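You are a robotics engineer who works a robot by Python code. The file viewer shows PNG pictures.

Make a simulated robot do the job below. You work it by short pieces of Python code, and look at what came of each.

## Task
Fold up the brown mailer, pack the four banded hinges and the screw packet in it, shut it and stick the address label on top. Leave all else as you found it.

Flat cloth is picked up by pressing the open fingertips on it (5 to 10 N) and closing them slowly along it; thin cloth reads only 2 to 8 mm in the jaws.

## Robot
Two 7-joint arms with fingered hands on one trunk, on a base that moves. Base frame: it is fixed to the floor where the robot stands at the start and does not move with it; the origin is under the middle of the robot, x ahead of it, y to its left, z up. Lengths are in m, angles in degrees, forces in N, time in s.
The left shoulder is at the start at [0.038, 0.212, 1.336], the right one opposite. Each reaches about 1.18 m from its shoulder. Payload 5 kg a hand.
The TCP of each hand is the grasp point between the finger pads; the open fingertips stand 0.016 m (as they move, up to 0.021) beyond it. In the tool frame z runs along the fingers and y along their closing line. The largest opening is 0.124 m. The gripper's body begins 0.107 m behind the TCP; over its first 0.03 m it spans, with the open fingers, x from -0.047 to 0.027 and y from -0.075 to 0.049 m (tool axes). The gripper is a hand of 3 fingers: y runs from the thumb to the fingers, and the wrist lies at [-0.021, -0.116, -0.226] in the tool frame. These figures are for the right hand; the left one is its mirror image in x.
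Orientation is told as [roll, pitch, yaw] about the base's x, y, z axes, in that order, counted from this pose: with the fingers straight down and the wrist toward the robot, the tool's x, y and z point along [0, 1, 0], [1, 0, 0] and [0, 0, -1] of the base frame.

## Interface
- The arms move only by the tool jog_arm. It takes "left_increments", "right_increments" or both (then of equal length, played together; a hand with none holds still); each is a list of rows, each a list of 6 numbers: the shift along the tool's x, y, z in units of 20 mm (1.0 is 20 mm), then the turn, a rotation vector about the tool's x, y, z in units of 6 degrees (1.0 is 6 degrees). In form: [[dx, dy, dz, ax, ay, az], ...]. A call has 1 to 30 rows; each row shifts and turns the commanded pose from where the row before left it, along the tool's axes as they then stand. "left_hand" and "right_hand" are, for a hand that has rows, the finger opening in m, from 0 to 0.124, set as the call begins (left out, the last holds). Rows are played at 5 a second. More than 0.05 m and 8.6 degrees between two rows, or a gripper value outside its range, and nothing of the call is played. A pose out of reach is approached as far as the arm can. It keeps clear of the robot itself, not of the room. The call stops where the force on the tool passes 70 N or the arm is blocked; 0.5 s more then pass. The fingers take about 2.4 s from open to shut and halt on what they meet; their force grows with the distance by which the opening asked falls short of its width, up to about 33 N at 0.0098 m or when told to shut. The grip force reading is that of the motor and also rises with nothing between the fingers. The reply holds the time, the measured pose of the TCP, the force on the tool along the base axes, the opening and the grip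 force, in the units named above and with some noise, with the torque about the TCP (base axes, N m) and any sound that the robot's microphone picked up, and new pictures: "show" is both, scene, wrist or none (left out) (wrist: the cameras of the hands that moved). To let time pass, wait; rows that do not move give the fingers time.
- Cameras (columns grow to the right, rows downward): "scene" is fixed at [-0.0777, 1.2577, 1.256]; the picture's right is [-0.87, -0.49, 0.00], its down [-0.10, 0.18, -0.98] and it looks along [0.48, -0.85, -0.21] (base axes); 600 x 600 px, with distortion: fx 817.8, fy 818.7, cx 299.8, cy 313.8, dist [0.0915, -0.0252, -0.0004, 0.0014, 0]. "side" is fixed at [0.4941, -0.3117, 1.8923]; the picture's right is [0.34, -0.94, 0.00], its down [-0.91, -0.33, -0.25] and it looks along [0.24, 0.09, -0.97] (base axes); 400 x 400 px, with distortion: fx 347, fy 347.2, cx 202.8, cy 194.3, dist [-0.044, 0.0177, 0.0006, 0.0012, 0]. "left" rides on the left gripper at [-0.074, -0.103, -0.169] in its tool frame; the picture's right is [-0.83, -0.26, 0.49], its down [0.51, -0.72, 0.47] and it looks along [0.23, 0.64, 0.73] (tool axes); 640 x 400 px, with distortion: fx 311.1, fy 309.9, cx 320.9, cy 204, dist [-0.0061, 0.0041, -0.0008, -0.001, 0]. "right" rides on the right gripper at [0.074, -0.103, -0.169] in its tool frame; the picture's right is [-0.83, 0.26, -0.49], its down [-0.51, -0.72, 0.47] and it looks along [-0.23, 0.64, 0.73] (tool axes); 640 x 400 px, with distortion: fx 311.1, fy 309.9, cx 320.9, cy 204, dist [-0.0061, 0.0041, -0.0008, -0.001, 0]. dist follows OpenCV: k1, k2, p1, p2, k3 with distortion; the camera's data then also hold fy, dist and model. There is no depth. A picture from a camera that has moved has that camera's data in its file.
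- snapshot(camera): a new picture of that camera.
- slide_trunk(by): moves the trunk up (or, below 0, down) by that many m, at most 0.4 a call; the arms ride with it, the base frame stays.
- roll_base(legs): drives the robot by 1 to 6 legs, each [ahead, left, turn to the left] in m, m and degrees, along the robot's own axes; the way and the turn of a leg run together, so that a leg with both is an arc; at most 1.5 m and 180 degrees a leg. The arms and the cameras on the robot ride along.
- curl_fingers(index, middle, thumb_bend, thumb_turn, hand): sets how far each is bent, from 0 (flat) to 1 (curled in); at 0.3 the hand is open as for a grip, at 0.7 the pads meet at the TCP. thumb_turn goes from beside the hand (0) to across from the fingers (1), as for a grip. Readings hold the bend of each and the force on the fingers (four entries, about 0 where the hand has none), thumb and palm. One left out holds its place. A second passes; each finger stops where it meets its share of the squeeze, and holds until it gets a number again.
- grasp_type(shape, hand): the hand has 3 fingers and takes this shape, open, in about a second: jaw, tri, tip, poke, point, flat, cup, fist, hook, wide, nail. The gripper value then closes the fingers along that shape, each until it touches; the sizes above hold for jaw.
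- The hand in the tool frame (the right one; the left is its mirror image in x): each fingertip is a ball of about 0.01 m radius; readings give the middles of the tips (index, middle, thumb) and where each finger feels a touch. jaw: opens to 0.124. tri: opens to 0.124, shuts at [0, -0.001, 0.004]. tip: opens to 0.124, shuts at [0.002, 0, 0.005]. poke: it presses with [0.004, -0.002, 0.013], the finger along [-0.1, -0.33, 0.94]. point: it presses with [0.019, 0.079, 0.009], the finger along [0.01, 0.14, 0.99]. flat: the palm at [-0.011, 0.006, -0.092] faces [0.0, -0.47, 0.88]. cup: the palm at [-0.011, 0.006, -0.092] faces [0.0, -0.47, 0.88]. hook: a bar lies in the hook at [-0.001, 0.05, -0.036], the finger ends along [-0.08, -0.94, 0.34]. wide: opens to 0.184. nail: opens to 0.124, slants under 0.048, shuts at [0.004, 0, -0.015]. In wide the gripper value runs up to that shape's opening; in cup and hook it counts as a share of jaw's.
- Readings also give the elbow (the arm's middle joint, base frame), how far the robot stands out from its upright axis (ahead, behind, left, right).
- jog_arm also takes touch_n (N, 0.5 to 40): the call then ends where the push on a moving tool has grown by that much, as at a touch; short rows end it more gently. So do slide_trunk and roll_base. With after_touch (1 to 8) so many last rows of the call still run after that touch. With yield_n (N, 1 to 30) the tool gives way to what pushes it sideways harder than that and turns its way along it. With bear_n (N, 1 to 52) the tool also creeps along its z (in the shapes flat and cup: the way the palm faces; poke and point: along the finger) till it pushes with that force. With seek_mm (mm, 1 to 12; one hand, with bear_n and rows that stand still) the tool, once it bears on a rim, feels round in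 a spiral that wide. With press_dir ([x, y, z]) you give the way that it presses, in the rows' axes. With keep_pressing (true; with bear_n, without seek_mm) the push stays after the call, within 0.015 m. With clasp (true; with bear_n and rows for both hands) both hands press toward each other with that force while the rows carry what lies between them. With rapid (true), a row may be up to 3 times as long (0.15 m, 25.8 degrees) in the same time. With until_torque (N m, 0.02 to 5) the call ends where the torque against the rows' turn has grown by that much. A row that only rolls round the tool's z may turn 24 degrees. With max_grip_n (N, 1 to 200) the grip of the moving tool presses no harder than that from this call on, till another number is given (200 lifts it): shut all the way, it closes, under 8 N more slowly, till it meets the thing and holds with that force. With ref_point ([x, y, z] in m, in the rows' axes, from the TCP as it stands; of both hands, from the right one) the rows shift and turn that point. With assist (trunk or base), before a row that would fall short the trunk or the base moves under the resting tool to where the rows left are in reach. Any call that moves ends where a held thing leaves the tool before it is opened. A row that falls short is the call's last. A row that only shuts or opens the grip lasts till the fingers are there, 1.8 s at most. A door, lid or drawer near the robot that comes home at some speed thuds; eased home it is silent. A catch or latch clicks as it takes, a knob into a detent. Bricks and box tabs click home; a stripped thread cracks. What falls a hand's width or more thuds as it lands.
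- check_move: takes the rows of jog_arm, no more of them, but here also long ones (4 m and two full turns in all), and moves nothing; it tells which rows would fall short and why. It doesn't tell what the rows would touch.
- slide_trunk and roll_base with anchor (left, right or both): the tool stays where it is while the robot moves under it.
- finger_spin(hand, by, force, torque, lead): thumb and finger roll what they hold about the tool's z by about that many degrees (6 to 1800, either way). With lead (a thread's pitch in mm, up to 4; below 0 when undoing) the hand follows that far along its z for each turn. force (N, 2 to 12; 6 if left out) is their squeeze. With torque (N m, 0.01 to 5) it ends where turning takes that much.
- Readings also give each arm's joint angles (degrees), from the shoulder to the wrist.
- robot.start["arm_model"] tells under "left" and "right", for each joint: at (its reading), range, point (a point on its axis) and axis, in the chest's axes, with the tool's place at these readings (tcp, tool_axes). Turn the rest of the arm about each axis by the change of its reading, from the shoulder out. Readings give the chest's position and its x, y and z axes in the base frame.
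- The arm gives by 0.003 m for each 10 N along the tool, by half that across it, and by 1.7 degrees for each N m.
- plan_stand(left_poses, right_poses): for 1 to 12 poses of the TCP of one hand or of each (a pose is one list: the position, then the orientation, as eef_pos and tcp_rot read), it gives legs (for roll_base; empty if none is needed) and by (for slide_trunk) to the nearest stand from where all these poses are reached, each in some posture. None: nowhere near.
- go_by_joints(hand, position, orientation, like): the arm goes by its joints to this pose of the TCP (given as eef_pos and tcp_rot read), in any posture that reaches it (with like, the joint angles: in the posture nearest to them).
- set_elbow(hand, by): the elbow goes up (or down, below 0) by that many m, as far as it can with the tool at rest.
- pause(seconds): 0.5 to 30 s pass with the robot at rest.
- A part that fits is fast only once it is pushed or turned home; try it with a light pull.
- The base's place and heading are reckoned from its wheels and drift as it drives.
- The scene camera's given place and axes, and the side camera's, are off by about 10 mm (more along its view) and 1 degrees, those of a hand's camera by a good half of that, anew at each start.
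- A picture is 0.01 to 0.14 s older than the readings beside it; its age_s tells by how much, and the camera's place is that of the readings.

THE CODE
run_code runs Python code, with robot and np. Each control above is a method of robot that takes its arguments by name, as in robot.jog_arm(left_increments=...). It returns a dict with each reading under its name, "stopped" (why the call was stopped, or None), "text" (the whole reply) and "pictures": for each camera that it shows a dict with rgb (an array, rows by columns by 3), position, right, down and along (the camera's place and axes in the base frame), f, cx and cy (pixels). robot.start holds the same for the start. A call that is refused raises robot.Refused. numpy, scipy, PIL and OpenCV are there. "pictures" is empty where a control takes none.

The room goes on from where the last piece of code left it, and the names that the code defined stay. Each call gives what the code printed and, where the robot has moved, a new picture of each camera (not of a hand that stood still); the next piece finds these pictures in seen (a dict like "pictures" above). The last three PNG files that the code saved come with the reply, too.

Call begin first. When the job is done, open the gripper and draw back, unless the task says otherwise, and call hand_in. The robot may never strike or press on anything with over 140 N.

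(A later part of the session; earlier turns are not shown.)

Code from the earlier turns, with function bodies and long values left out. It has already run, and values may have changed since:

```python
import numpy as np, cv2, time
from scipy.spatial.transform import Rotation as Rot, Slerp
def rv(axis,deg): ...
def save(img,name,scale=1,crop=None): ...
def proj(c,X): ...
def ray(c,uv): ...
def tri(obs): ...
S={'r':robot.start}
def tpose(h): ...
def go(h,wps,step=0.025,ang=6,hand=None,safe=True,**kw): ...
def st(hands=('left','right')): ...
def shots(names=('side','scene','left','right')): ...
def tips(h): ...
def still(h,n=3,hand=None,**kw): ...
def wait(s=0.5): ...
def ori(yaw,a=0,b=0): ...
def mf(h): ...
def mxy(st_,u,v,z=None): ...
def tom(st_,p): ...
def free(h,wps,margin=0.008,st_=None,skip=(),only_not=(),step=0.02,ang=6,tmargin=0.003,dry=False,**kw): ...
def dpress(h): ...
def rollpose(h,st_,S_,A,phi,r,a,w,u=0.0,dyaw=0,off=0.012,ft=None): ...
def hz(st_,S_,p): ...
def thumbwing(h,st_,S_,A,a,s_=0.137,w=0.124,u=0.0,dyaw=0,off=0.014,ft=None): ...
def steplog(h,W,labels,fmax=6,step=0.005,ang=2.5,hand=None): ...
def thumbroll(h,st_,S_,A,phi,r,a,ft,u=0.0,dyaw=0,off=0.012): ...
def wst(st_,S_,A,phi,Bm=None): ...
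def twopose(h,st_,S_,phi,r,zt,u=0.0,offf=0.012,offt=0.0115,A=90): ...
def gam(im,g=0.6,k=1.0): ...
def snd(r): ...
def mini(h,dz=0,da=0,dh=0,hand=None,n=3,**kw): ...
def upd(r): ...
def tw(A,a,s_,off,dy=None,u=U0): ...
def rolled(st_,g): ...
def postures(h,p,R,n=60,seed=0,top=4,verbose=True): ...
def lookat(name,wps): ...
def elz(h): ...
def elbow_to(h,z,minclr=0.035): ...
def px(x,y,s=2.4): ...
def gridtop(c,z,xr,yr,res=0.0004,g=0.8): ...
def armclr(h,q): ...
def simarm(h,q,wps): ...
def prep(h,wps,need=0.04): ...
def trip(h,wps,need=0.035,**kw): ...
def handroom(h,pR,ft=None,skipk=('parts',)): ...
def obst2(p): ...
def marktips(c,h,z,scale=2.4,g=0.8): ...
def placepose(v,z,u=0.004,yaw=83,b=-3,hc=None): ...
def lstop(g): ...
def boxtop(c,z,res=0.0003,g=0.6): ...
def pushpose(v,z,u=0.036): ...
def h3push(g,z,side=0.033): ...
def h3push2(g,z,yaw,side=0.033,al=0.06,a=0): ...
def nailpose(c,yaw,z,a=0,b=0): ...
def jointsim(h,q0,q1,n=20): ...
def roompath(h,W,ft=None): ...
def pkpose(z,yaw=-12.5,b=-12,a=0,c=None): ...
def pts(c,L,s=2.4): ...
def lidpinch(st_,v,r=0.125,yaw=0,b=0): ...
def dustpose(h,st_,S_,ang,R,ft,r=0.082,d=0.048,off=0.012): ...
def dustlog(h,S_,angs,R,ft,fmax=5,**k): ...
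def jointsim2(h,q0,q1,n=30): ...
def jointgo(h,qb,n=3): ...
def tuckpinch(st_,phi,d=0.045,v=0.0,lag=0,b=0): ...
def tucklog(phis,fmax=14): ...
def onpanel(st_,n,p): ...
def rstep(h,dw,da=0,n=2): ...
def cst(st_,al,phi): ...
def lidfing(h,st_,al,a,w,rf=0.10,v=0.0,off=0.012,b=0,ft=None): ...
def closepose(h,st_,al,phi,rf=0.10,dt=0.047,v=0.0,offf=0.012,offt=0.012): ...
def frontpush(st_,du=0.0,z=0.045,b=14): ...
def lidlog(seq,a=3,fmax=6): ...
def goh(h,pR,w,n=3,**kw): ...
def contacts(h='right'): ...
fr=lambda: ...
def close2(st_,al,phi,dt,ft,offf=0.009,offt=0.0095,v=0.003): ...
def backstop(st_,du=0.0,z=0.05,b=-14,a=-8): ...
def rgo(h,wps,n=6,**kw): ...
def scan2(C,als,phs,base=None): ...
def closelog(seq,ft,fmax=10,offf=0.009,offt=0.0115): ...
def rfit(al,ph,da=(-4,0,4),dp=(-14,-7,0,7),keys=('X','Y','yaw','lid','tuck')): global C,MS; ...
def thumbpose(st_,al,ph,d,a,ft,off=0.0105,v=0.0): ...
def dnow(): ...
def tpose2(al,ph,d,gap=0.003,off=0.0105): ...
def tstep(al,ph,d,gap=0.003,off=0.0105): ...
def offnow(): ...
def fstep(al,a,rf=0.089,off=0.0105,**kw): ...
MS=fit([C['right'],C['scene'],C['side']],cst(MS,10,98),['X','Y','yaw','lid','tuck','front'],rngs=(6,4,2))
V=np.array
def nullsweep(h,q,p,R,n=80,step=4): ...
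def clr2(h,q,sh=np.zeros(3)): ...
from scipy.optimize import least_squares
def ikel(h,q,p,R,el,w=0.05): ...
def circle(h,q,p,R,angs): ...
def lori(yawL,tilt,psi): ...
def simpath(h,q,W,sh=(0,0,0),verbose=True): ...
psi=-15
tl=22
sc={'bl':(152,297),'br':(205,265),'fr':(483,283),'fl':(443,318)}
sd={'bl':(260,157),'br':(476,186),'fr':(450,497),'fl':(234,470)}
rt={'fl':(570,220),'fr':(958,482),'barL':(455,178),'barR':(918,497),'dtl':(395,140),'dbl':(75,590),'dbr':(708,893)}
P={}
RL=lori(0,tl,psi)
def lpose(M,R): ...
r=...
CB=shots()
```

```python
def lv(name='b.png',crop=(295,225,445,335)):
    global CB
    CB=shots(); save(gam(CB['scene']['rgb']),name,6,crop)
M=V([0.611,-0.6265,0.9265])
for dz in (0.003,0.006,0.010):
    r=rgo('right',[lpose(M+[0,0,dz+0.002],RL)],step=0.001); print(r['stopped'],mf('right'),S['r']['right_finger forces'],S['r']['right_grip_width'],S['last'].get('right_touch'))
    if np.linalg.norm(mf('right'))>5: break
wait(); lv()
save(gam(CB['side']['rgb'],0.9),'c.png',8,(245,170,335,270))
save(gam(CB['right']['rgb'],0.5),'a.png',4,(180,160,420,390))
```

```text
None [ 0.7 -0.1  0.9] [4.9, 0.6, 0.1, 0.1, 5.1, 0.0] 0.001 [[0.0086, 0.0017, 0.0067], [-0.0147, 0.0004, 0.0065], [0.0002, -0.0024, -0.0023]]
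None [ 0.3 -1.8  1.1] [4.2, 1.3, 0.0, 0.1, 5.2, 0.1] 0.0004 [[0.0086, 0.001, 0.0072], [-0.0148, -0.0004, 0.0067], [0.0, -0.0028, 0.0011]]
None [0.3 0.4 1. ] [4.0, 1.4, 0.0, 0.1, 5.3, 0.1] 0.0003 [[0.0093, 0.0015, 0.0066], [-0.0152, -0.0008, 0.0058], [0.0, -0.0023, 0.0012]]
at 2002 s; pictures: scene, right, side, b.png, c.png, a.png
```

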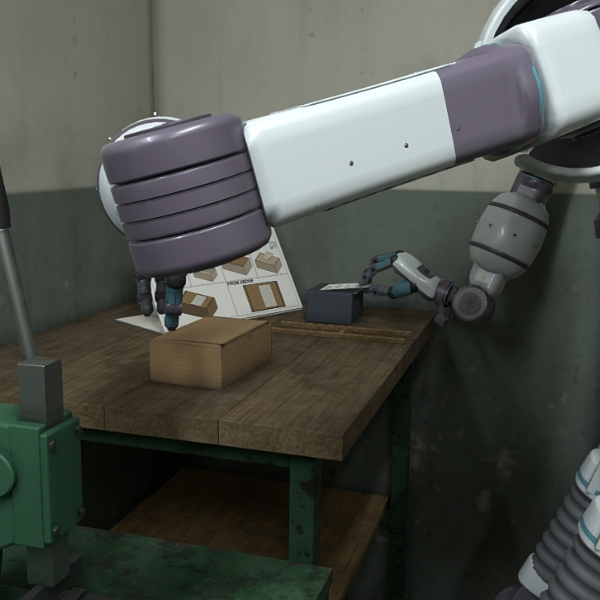

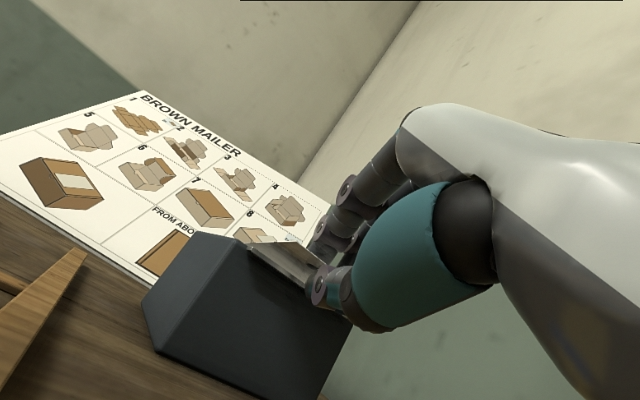

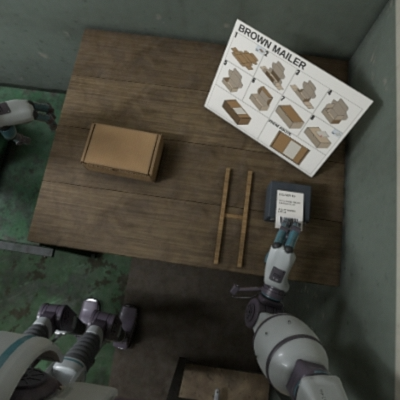

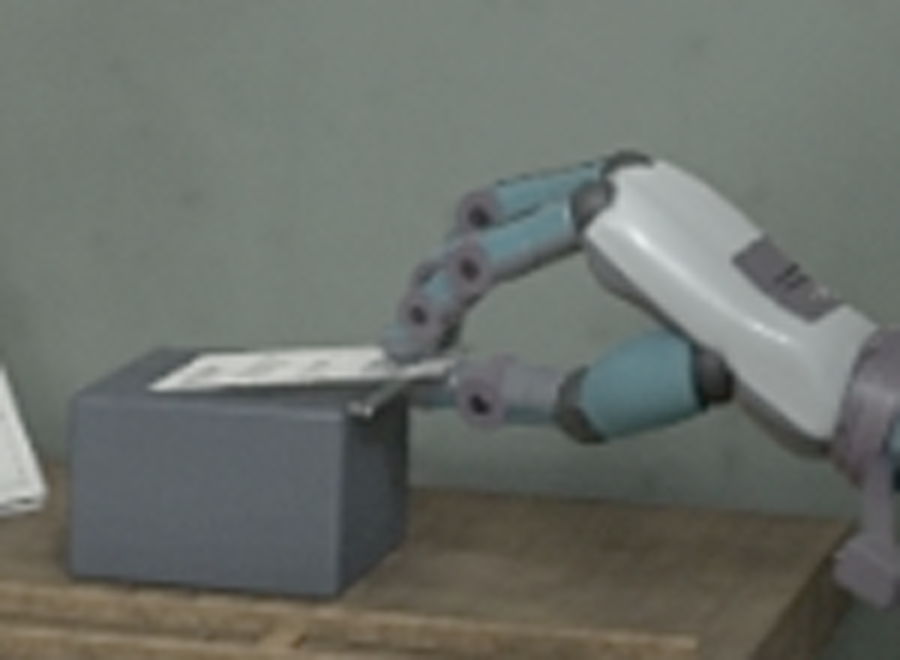

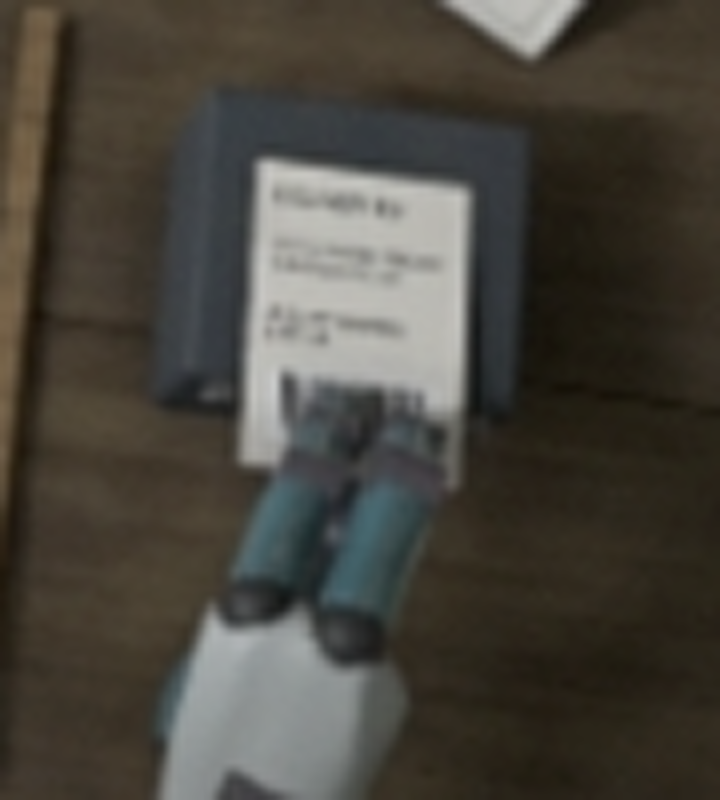

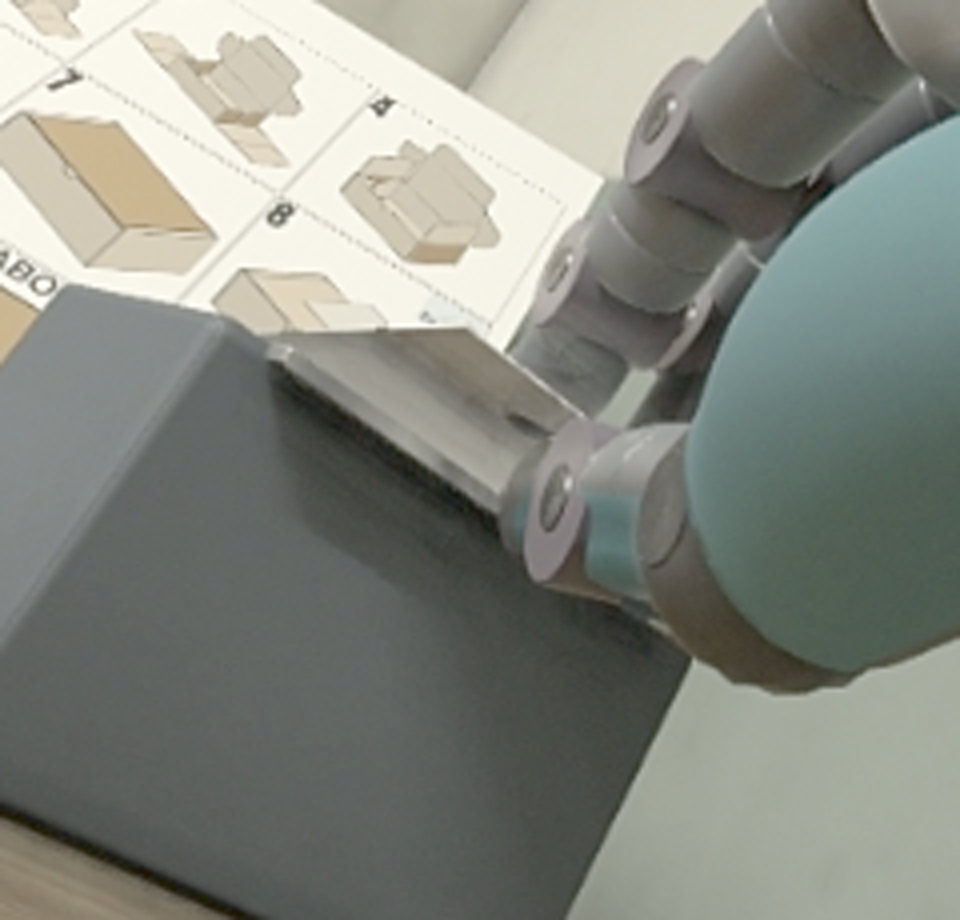

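```python
for dz in (0.02,0.03,0.04,0.05,0.06):
    r=rgo('right',[lpose(M+[-0.1*(dz-0.01),0,dz+0.002],RL)],step=0.002); print(r['stopped'],mf('right'),S['r']['right_finger forces'],S['r']['right_grip_width'],S['last'].get('right_touch'),clr2('right',S['r']['right_joint angles']))
    if np.linalg.norm(mf('right'))>5: break
wait(); lv()
save(gam(CB['side']['rgb'],0.9),'c.png',8,(245,170,335,270))
save(gam(CB['right']['rgb'],0.5),'a.png',4,(180,160,420,390))
```

```text
None [-0.3  1.  -0.7] [3.2, 2.1, 0.0, 0.0, 5.3, 0.0] 0.0003 [[0.0085, -0.0001, 0.0049], [-0.0146, -0.0011, 0.0051], [0.0003, -0.0003, 0.0024]] (np.float64(0.068), 'elbow', 'rack')
None [0.7 0.4 0.2] [3.5, 2.3, 0.1, 0.0, 5.7, 0.0] 0.0003 [[0.009, -0.0003, 0.0053], [-0.0146, -0.0004, 0.0048], [-0.0005, -0.0009, 0.0037]] (np.float64(0.067), 'elbow', 'rack')
None [-0.2 -0.3 -0.2] [3.5, 2.2, 0.1, 0.0, 5.7, 0.0] 0.0003 [[0.0096, 0.0006, 0.005], [-0.0153, -0.0007, 0.0024], [-0.0003, -0.0016, 0.0027]] (np.float64(0.064), 'elbow', 'rack')
None [-0.6  0.   0. ] [3.5, 2.2, 0.0, 0.0, 5.6, 0.0] 0.0003 [[0.0088, 0.0006, 0.0048], [-0.0154, -0.0009, 0.0028], [-0.0003, -0.001, 0.0024]] (np.float64(0.061), 'elbow', 'rack')
None [ 0.9 -0.5  0.2] [3.5, 2.2, 0.1, 0.0, 5.6, 0.1] 0.0003 [[0.009, 0.0003, 0.0052], [-0.0147, -0.0009, 0.0031], [-0.0007, -0.0007, 0.0035]] (np.float64(0.06), 'elbow', 'rack')
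at 2011 s; pictures: scene, right, side, b.png, c.png, a.png
```

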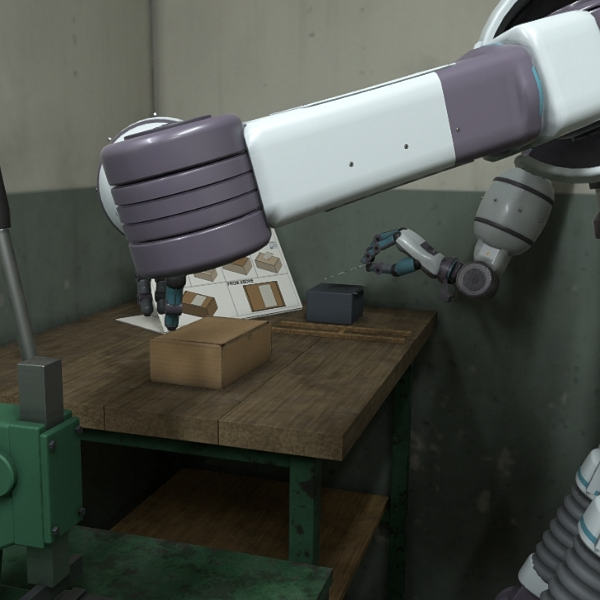

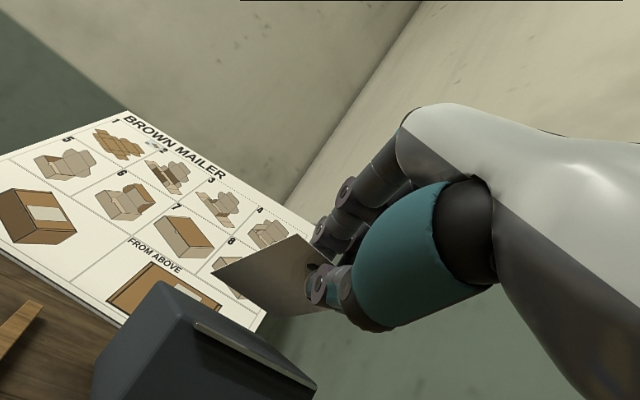

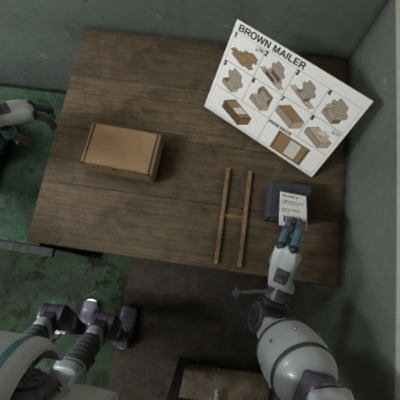

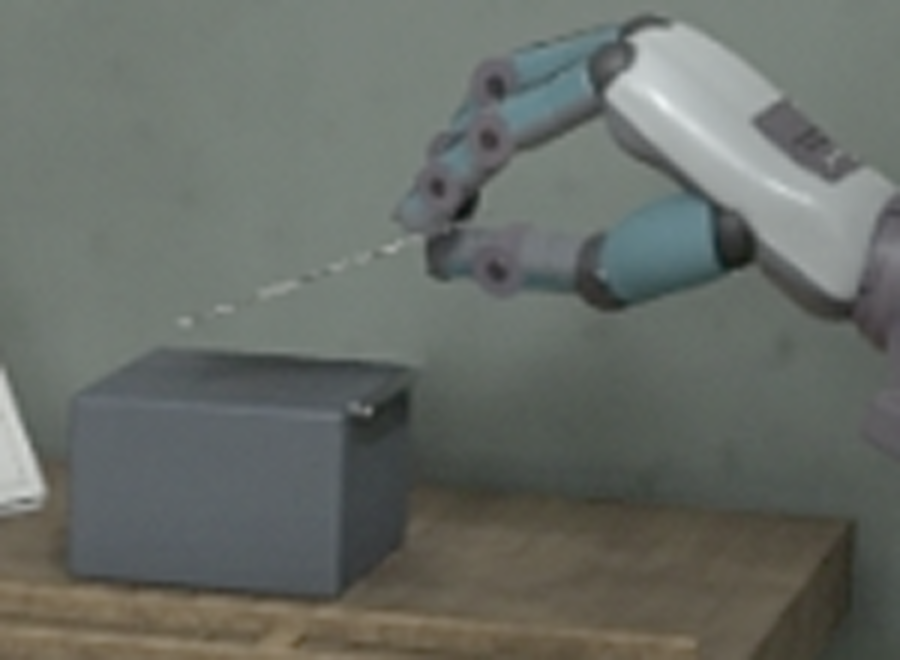

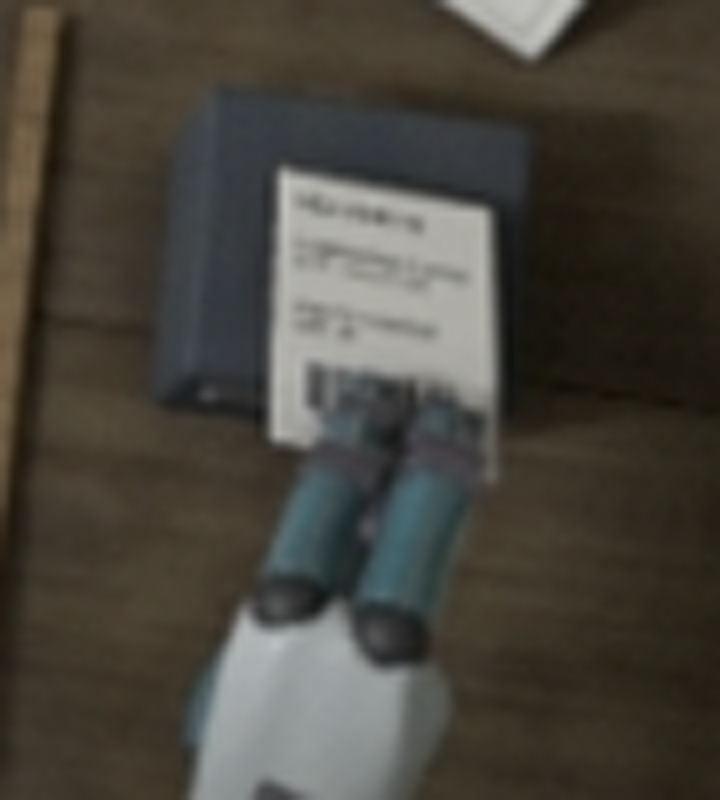

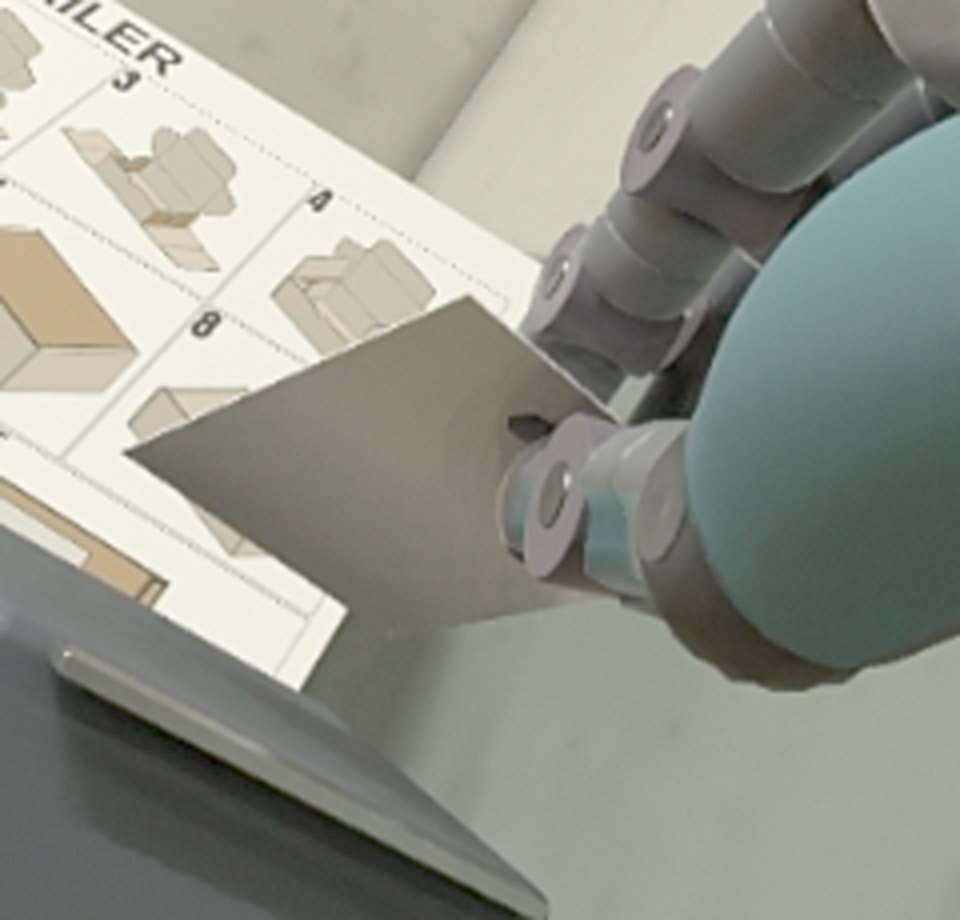

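```python
LL,LW=0.1145,0.0775
LC={'bl':V([LL/2,LW/2,0]),'br':V([LL/2,-LW/2,0]),'fr':V([-LL/2,-LW/2,0]),'fl':V([-LL/2,LW/2,0])}
def fitlabel(obs,c0,R0):
    def f(x):
        R=Rot.from_rotvec(x[3:]).as_matrix()@R0
        return np.concatenate([proj(c,x[:3]+R@LC[k])[0]-uv for c,k,uv in obs])
    s=least_squares(f,np.r_[c0,0,0,0],x_scale=[.001]*3+[.01]*3); R=Rot.from_rotvec(s.x[3:]).as_matrix()@R0
    print('res',np.round(s.fun,1).tolist()); print('centre',np.round(s.x[:3],4),'zyx',np.round(Rot.from_matrix(R).as_euler('ZYX',degrees=True),1))
    return s.x[:3],R
obs=[(CB['side'],k,V(v)/8+[244.5,169.5]) for k,v in dict(bl=(279,164),br=(493,207),fr=(498,484),fl=(270,440)).items()]
obs+=[(CB['right'],k,V(v)/4+[179.5,159.5]) for k,v in dict(bl=(124,453),fl=(469,295),br=(385,637)).items()]
lc,lR=fitlabel(obs,V([0.65,-0.63,0.97]),rv([0,1,0],22))
p,R=tpose('right'); LH=(R.T@(lc-p),R.T@lR); print(LH)
print('tips in label',np.round((tips('right')-lc)@lR,4))
print((proj(CB['scene'],[lc+lR@LC[k] for k in LC])-[294.5,224.5])*6)
```

```text
res [0.4, 0.3, 0.4, 0.1, 1.1, -0.1, 0.9, -0.1, -1.5, -1.2, -0.2, 0.1, 1.3, 0.7]
centre [ 0.6464 -0.6279  0.9707] zyx [-1.1 22.3  3.3]
(array([ 0.0103, -0.0006,  0.0469]), array([[ 0.2422,  0.9681, -0.0639],
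       [-0.0054,  0.0672,  0.9977],
       [ 0.9702, -0.2413,  0.0215]]))
tips in label [[-0.0408  0.0094  0.0075]
 [-0.0478 -0.0137  0.008 ]
 [-0.045   0.001  -0.0097]]
[[176.9416 324.8192]
 [236.8621 306.1842]
 [498.7818 213.8195]
 [447.5352 229.3566]]
at 2011 s; pictures: none, as the robot has not moved
```

```python
ZL=0.9275
def labelpose(u,v,h,tilt,dyaw=0,roll=0):
    # far edge middle at (u,v), h over the lid
    Rl=rv([0,0,1],MS['yaw']+dyaw)@rv([0,1,0],tilt)@rv([1,0,0],roll)
    e=mxy(MS,u,v,0); e=V([e[0],e[1],ZL+h]); c=e-Rl@V([LL/2,0,0])
    R=Rl@LH[1].T; return c-R@LH[0],R
print(labelpose(0.059,-0.02,0.0,22)[0],labelpose(0.059,-0.02,0.04,22)[0])
W=[lpose([0.61,-0.60,1.005],RL),lpose([0.66,-0.42,1.01],RL),labelpose(0.055,-0.02,0.05,22)]
simpath('right',S['r']['right_joint angles'],W+[labelpose(0.059,-0.02,0.0,22),(labelpose(0.059,-0.02,0.0,22)[0]-[0.003,0,0.013],labelpose(0.059,-0.02,0.0,22)[1])])
for w in W:
    free('right',[w],step=0.012); q=S['r']['right_joint angles']; print(np.round(q).astype(int).tolist(),clr2('right',q),S['r']['right_finger forces'])
wait(); lv(crop=(130,240,330,400))
save(gam(CB['side']['rgb'],0.9),'c.png',8,(75,110,175,220))
```

```text
[ 0.7323 -0.1264  0.9671] [ 0.7323 -0.1264  1.0071]
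[ 0.606 -0.599  1.007] (0.058, 'elbow', 'rack') (0.091, 'cam') e0.0000 mg15 [27, 100, -76, 115, -74, -86, 154] [ 0.18 -0.64  1.38]
[ 0.656 -0.419  1.012] (0.059, 'elbow', 'rack') (0.087, 'wrist') e0.0000 mg15 [31, 88, -71, 128, -70, -85, 127] [ 0.21 -0.64  1.29]
[ 0.728 -0.126  1.017] (0.067, 'fore', 'table') (0.077, 'wrist') e0.0000 mg11 [40, 49, -71, 129, -69, -86, 84] [ 0.33 -0.5   1.03]
[ 0.732 -0.126  0.967] (0.029, 'fore', 'table') (0.027, 'wrist') e0.0000 mg16 [39, 48, -73, 123, -72, -86, 89] [ 0.33 -0.49  1.02]
[ 0.729 -0.126  0.954] (0.021, 'fore', 'table') (0.014, 'wrist') e0.0000 mg22 [38, 47, -73, 122, -73, -86, 90] [ 0.32 -0.49  1.01]
[27, 100, -77, 115, -74, -86, 154] (np.float64(0.057), 'elbow', 'rack') [3.5, 2.2, 0.0, 0.0, 5.6, 0.0]
[30, 88, -70, 128, -70, -85, 127] (np.float64(0.082), 'upper', 'rack') [3.5, 2.1, 0.0, 0.0, 5.7, 0.0]
[41, 50, -72, 129, -69, -87, 84] (np.float64(0.068), 'fore', 'table') [3.5, 2.2, 0.0, 0.0, 5.7, 0.1]
at 2023 s; pictures: scene, right, side, b.png, c.png
```

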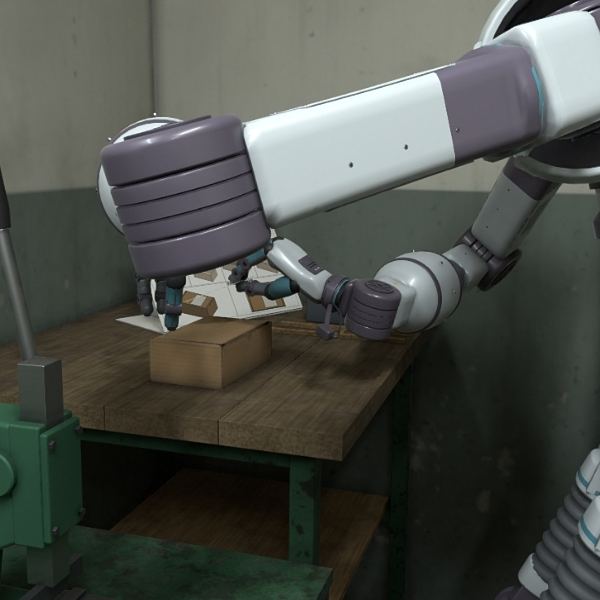

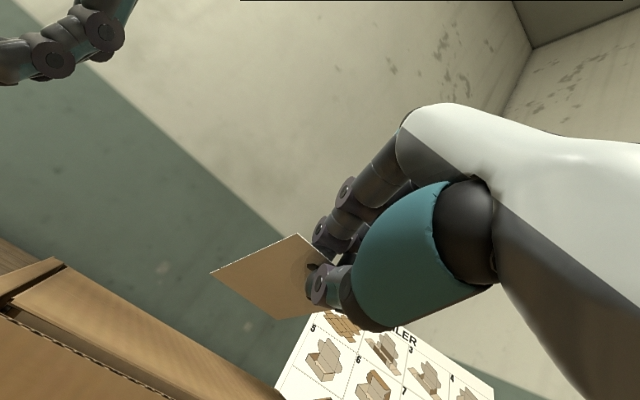

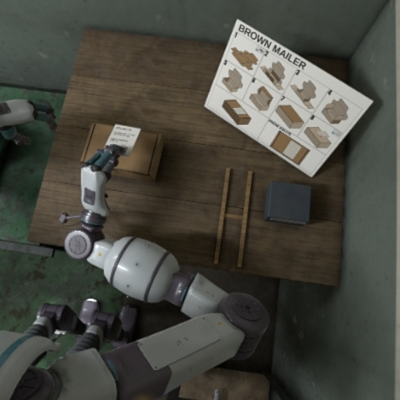

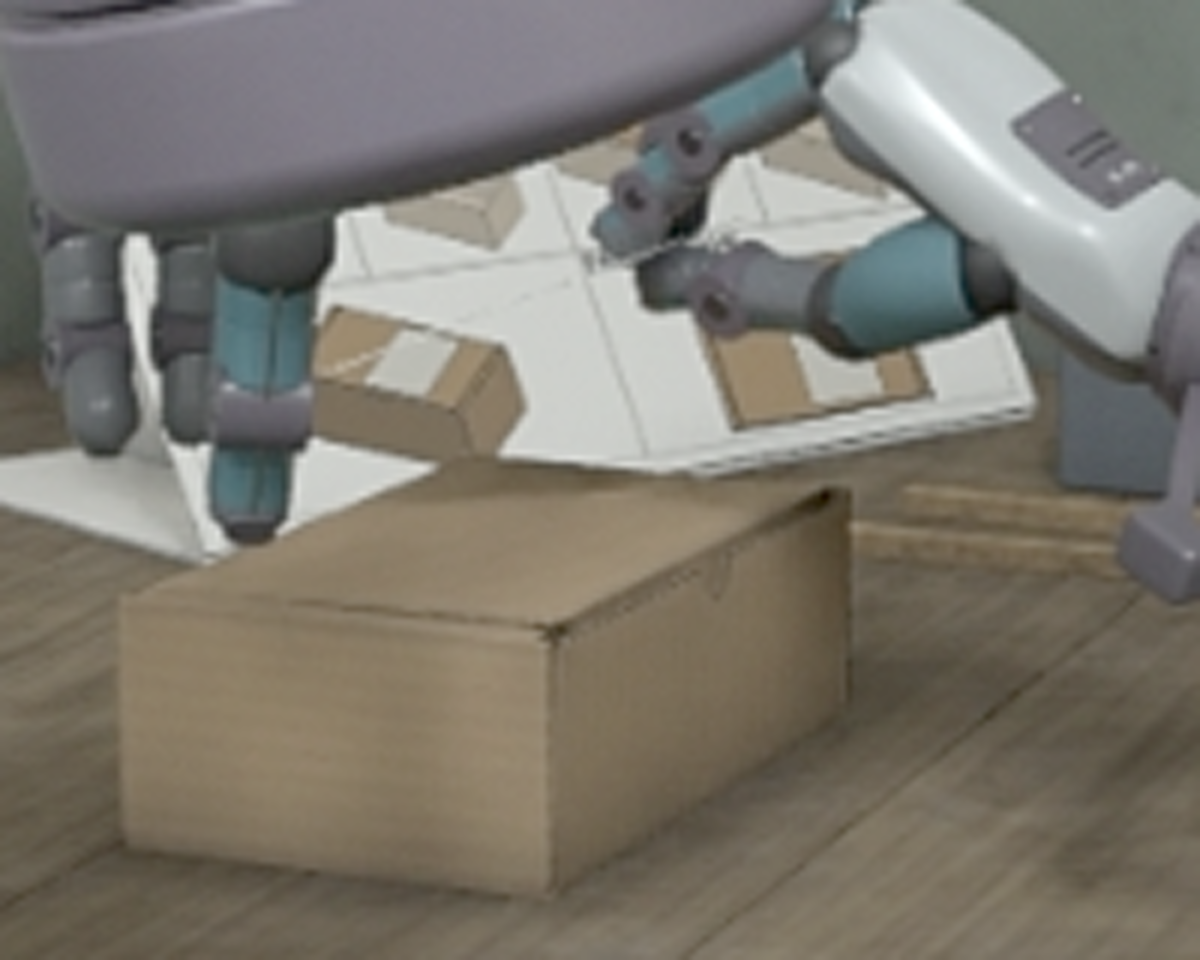

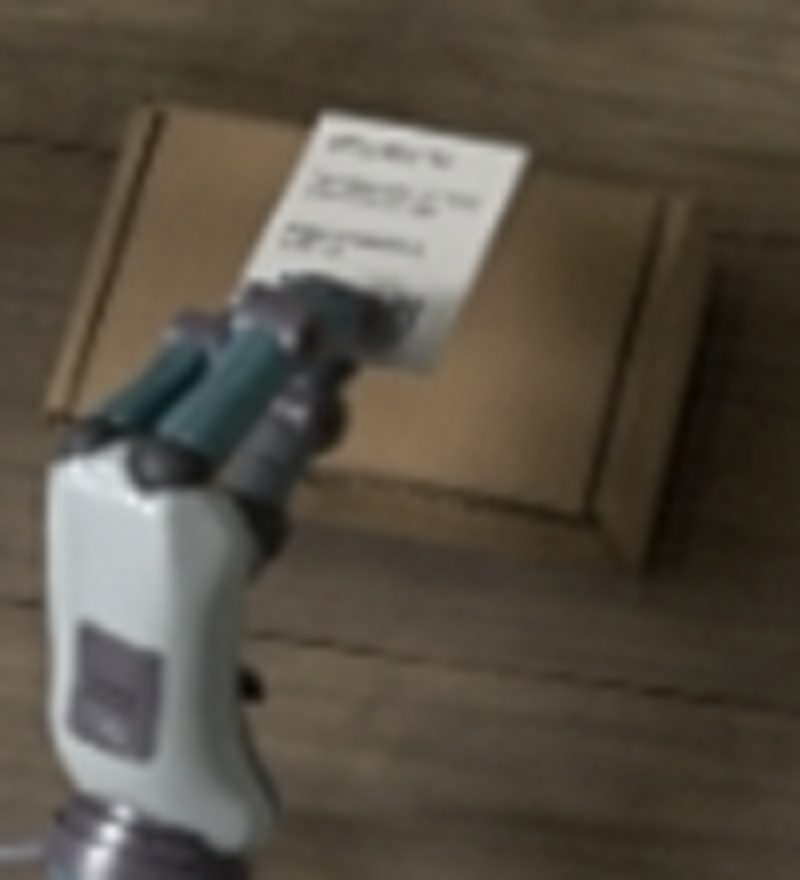

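```python
r=upd(robot.grasp_type(shape='poke',hand='left')); print(r['left_fingertips'],r['left_bend'])
Wl=[(V([0.80,0.03,1.0]),ori(-55,-3,0))]
simpath('left',S['r']['left_joint angles'],Wl+[(V([0.82,-0.13,0.99]),ori(-70,0,-5)),(V([0.825,-0.133,0.945]),ori(-70,0,-5))])
free('left',Wl)
r=rgo('right',[labelpose(0.057,-0.02,0.012,22)],step=0.006); print(r['stopped'],mf('right'),clr2('right',S['r']['right_joint angles']))
wait(); lv(crop=(130,240,330,400))
save(gam(CB['side']['rgb'],0.9),'c.png',8,(75,110,175,220))
save(gam(CB['left']['rgb'],0.7),'a.png',3,(290,0,620,300))
```

```text
[[-0.0026, 0.0134, 0.0075], [0.0133, -0.0021, -0.0508], [-0.0519, 0.0448, -0.0375]] [0.63, 0.9, 0.0, 0.09]
[0.8  0.03 1.  ] (0.057, 'fore', 'lever') (0.223, 'palm') e0.0000 mg25 [86, 41, -80, 111, 65, -54, 16] [0.55 0.54 1.21]
[ 0.82 -0.13  0.99] (0.052, 'elbow', 'lever') (0.211, 'palm') e0.0000 mg35 [89, 20, -81, 90, 80, -56, -2] [0.62 0.39 1.2 ]
[ 0.825 -0.133  0.945] (0.056, 'elbow', 'lever') (0.166, 'palm') e0.0000 mg42 [86, 19, -82, 88, 78, -53, -4] [0.62 0.38 1.18]
None [-0.4  0.4  0.3] (np.float64(0.04), 'fore', 'table')
at 2029 s; pictures: scene, right, left, side, b.png, c.png, a.png
```

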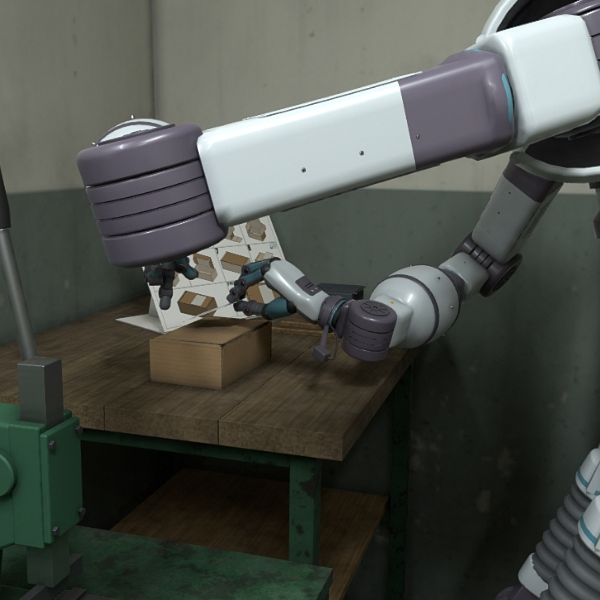

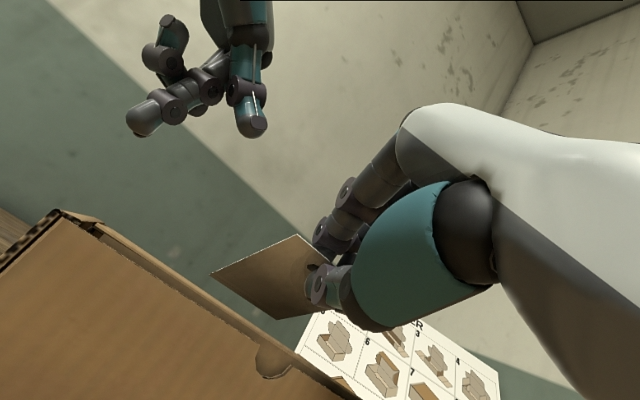

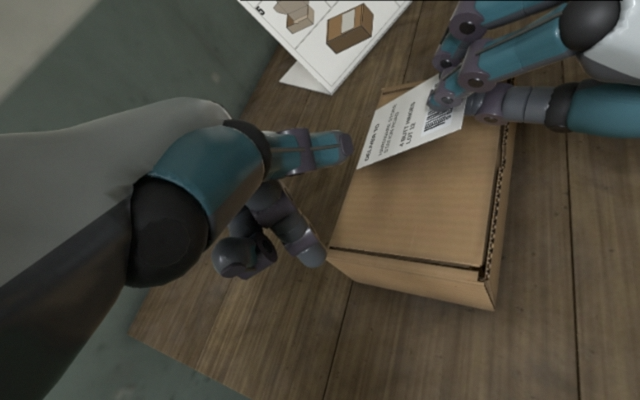

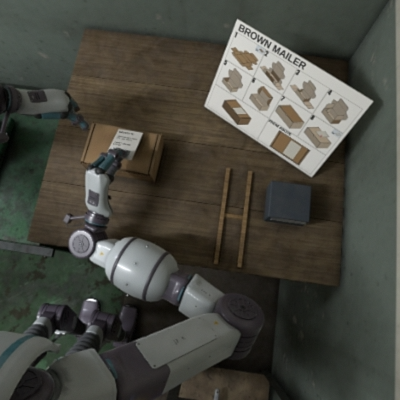

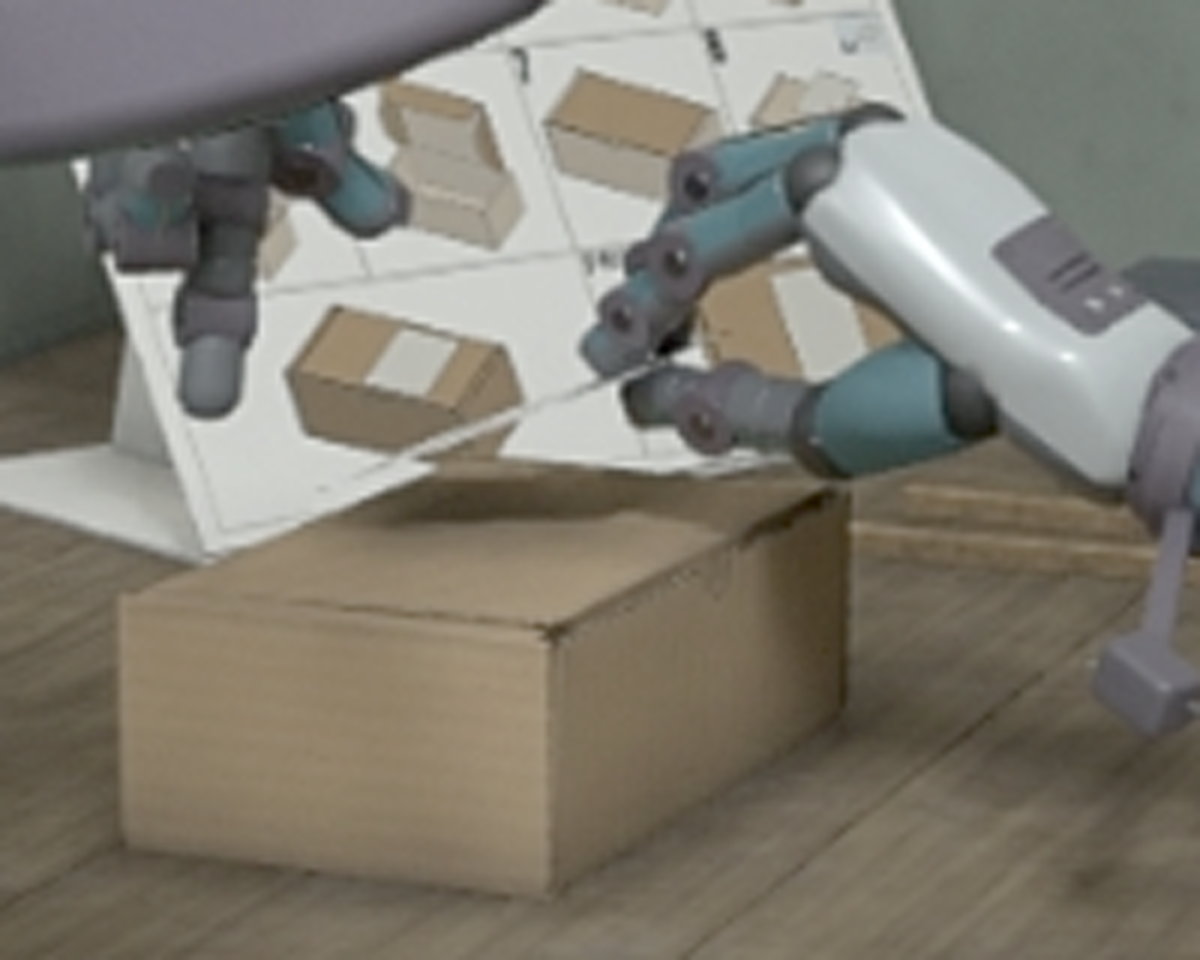

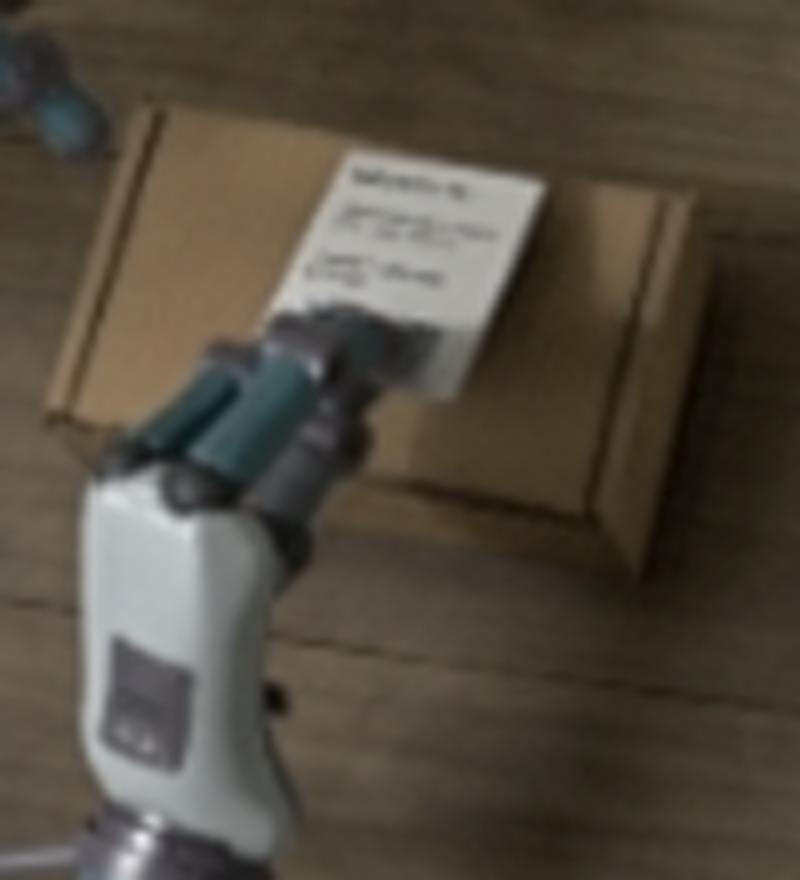

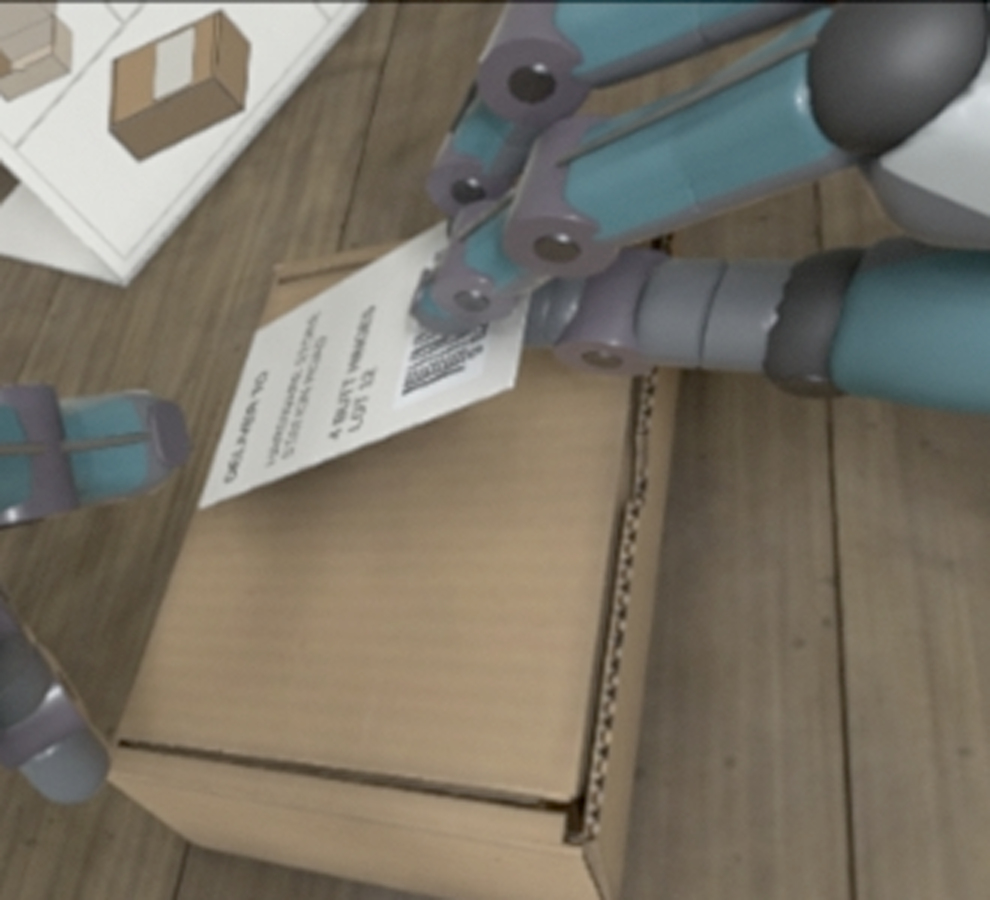

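```python
ol=lambda v:V(v)/3+[289.5,-0.5]; os_=lambda v:V(v)/8+[74.5,109.5]
for k,a,b in [('lid bl',(120,742),(163,108)),('lid fl',(580,797),(75,420)),('lid br',(279,282),(660,190)),('lab bl',(199,509),(349,150)),('lab br',(258,331),(546,178))]:
    X,e=tri([(CB['left'],ol(a)),(CB['side'],os_(b))]); print(k,np.round(tom(MS,X),4),np.round(X[2],4),e)
obs=[(CB['side'],k,os_(v)) for k,v in dict(bl=(349,150),br=(546,178),fr=(455,402)).items()]
obs+=[(CB['left'],k,ol(v)) for k,v in dict(bl=(199,509),br=(258,331),fl=(514,385)).items()]
p,R=tpose('right'); lc0,lR0=p+R@LH[0],R@LH[1]
print('predicted',[np.round(tom(MS,lc0+lR0@LC[k]),4).tolist() for k in LC])
lc,lR=fitlabel(obs,lc0,lR0)
print('measured',[np.round(tom(MS,lc+lR@LC[k]),4).tolist() for k in LC])
def onz(c,uv,z):
    d=ray(c,uv)[0]; o=V(c['position']); return o+d*(z-o[2])/d[2]
for a in [(120,742),(580,797),(279,282)]: print(np.round(tom(MS,onz(CB['left'],ol(a),0.9275)),4))
for a in [(163,108),(75,420),(660,190),(588,510)]: print(np.round(tom(MS,onz(CB['side'],os_(a),0.9275)),4))
```

```text
lid bl [0.0643 0.0969 0.0735] 0.9255 [array([-0.3,  0. ]), array([0. , 0.1])]
lid fl [-0.0651  0.0942  0.075 ] 0.927 [array([-1. , -0.3]), array([-0.1,  0.2])]
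lid br [ 0.0648 -0.0992  0.0756] 0.9276 [array([-1.6, -0. ]), array([0. , 0.6])]
lab bl [0.0554 0.0174 0.0866] 0.9386 [array([-0.2, -0. ]), array([0. , 0.1])]
lab br [ 0.0562 -0.0592  0.0889] 0.9409 [array([-1.3, -0. ]), array([0. , 0.5])]
predicted [[0.0579, 0.0182, 0.0891], [0.0576, -0.0593, 0.0893], [-0.0487, -0.0588, 0.1319], [-0.0483, 0.0187, 0.1318]]
res [-0.0, 0.1, 0.3, 0.8, -0.1, 0.3, -0.1, 0.2, -0.3, -0.1, -0.0, -0.1]
centre [ 0.7734 -0.131   0.9617] zyx [-3.2 23.  -1.3]
measured [[0.0552, 0.0175, 0.0865], [0.0556, -0.0599, 0.0882], [-0.0498, -0.0595, 0.1328], [-0.0502, 0.0179, 0.1312]]
[0.0625 0.0976 0.0755]
[-0.0659  0.0945  0.0755]
[ 0.0627 -0.0989  0.0755]
[0.0637 0.0962 0.0755]
[-0.0646  0.094   0.0755]
[ 0.0667 -0.0987  0.0755]
[-0.062  -0.1016  0.0755]
at 2029 s; pictures: none, as the robot has not moved
```

```python
p0,R0=tpose('right'); eu=rv([0,0,1],MS['yaw'])@V([1,0,0.]); ez=V([0,0,1.])
print('h now',[round((lc+lR@LC[k])[2]-ZL,4) for k in ('bl','br')])
pc,Rc=labelpose(0.057,-0.02,0.012,22)
for du,dz in [(0.001,-0.006),(0.0015,-0.012),(0.0003,-0.016),(-0.0012,-0.021)]:
    r=rgo('right',[(pc+eu*du+ez*dz,Rc)],step=0.002); print(r['stopped'],mf('right'),S['r']['right_finger forces'],[k for k in r if 'leant' in k or 'heard' in k],np.round(tpose('right')[0],4))
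wait(); lv(crop=(130,240,400,400))
save(gam(CB['side']['rgb'],0.9),'c.png',8,(75,110,175,220))
save(gam(CB['left']['rgb'],0.7),'a.png',3,(290,0,620,300))
```

```text
h now [np.float64(0.011), np.float64(0.0127)]
STOP stopped in row 12 (right hand): the held thing left the tool; the commanded pose is now the measured one
None [-0.5 -0.3 -0.6] [0.1, 0.0, 0.0, 0.1, 0.0, 0.1] [] [ 0.7234 -0.1238  0.9701]
None [-0.2 -0.9  0.5] [0.0, 0.1, 0.0, 0.0, 0.0, 0.0] [] [ 0.7226 -0.1247  0.961 ]
None [ 1.1  0.2 -0.5] [0.0, 0.1, 0.1, 0.0, 0.0, 0.0] [] [ 0.7265 -0.1242  0.9535]
None [0.4 0.4 1.1] [0.0, 0.0, 0.0, 0.0, 0.0, 0.0] [] [ 0.7324 -0.1264  0.9528]
at 2038 s; pictures: scene, right, side, b.png, c.png, a.png
```

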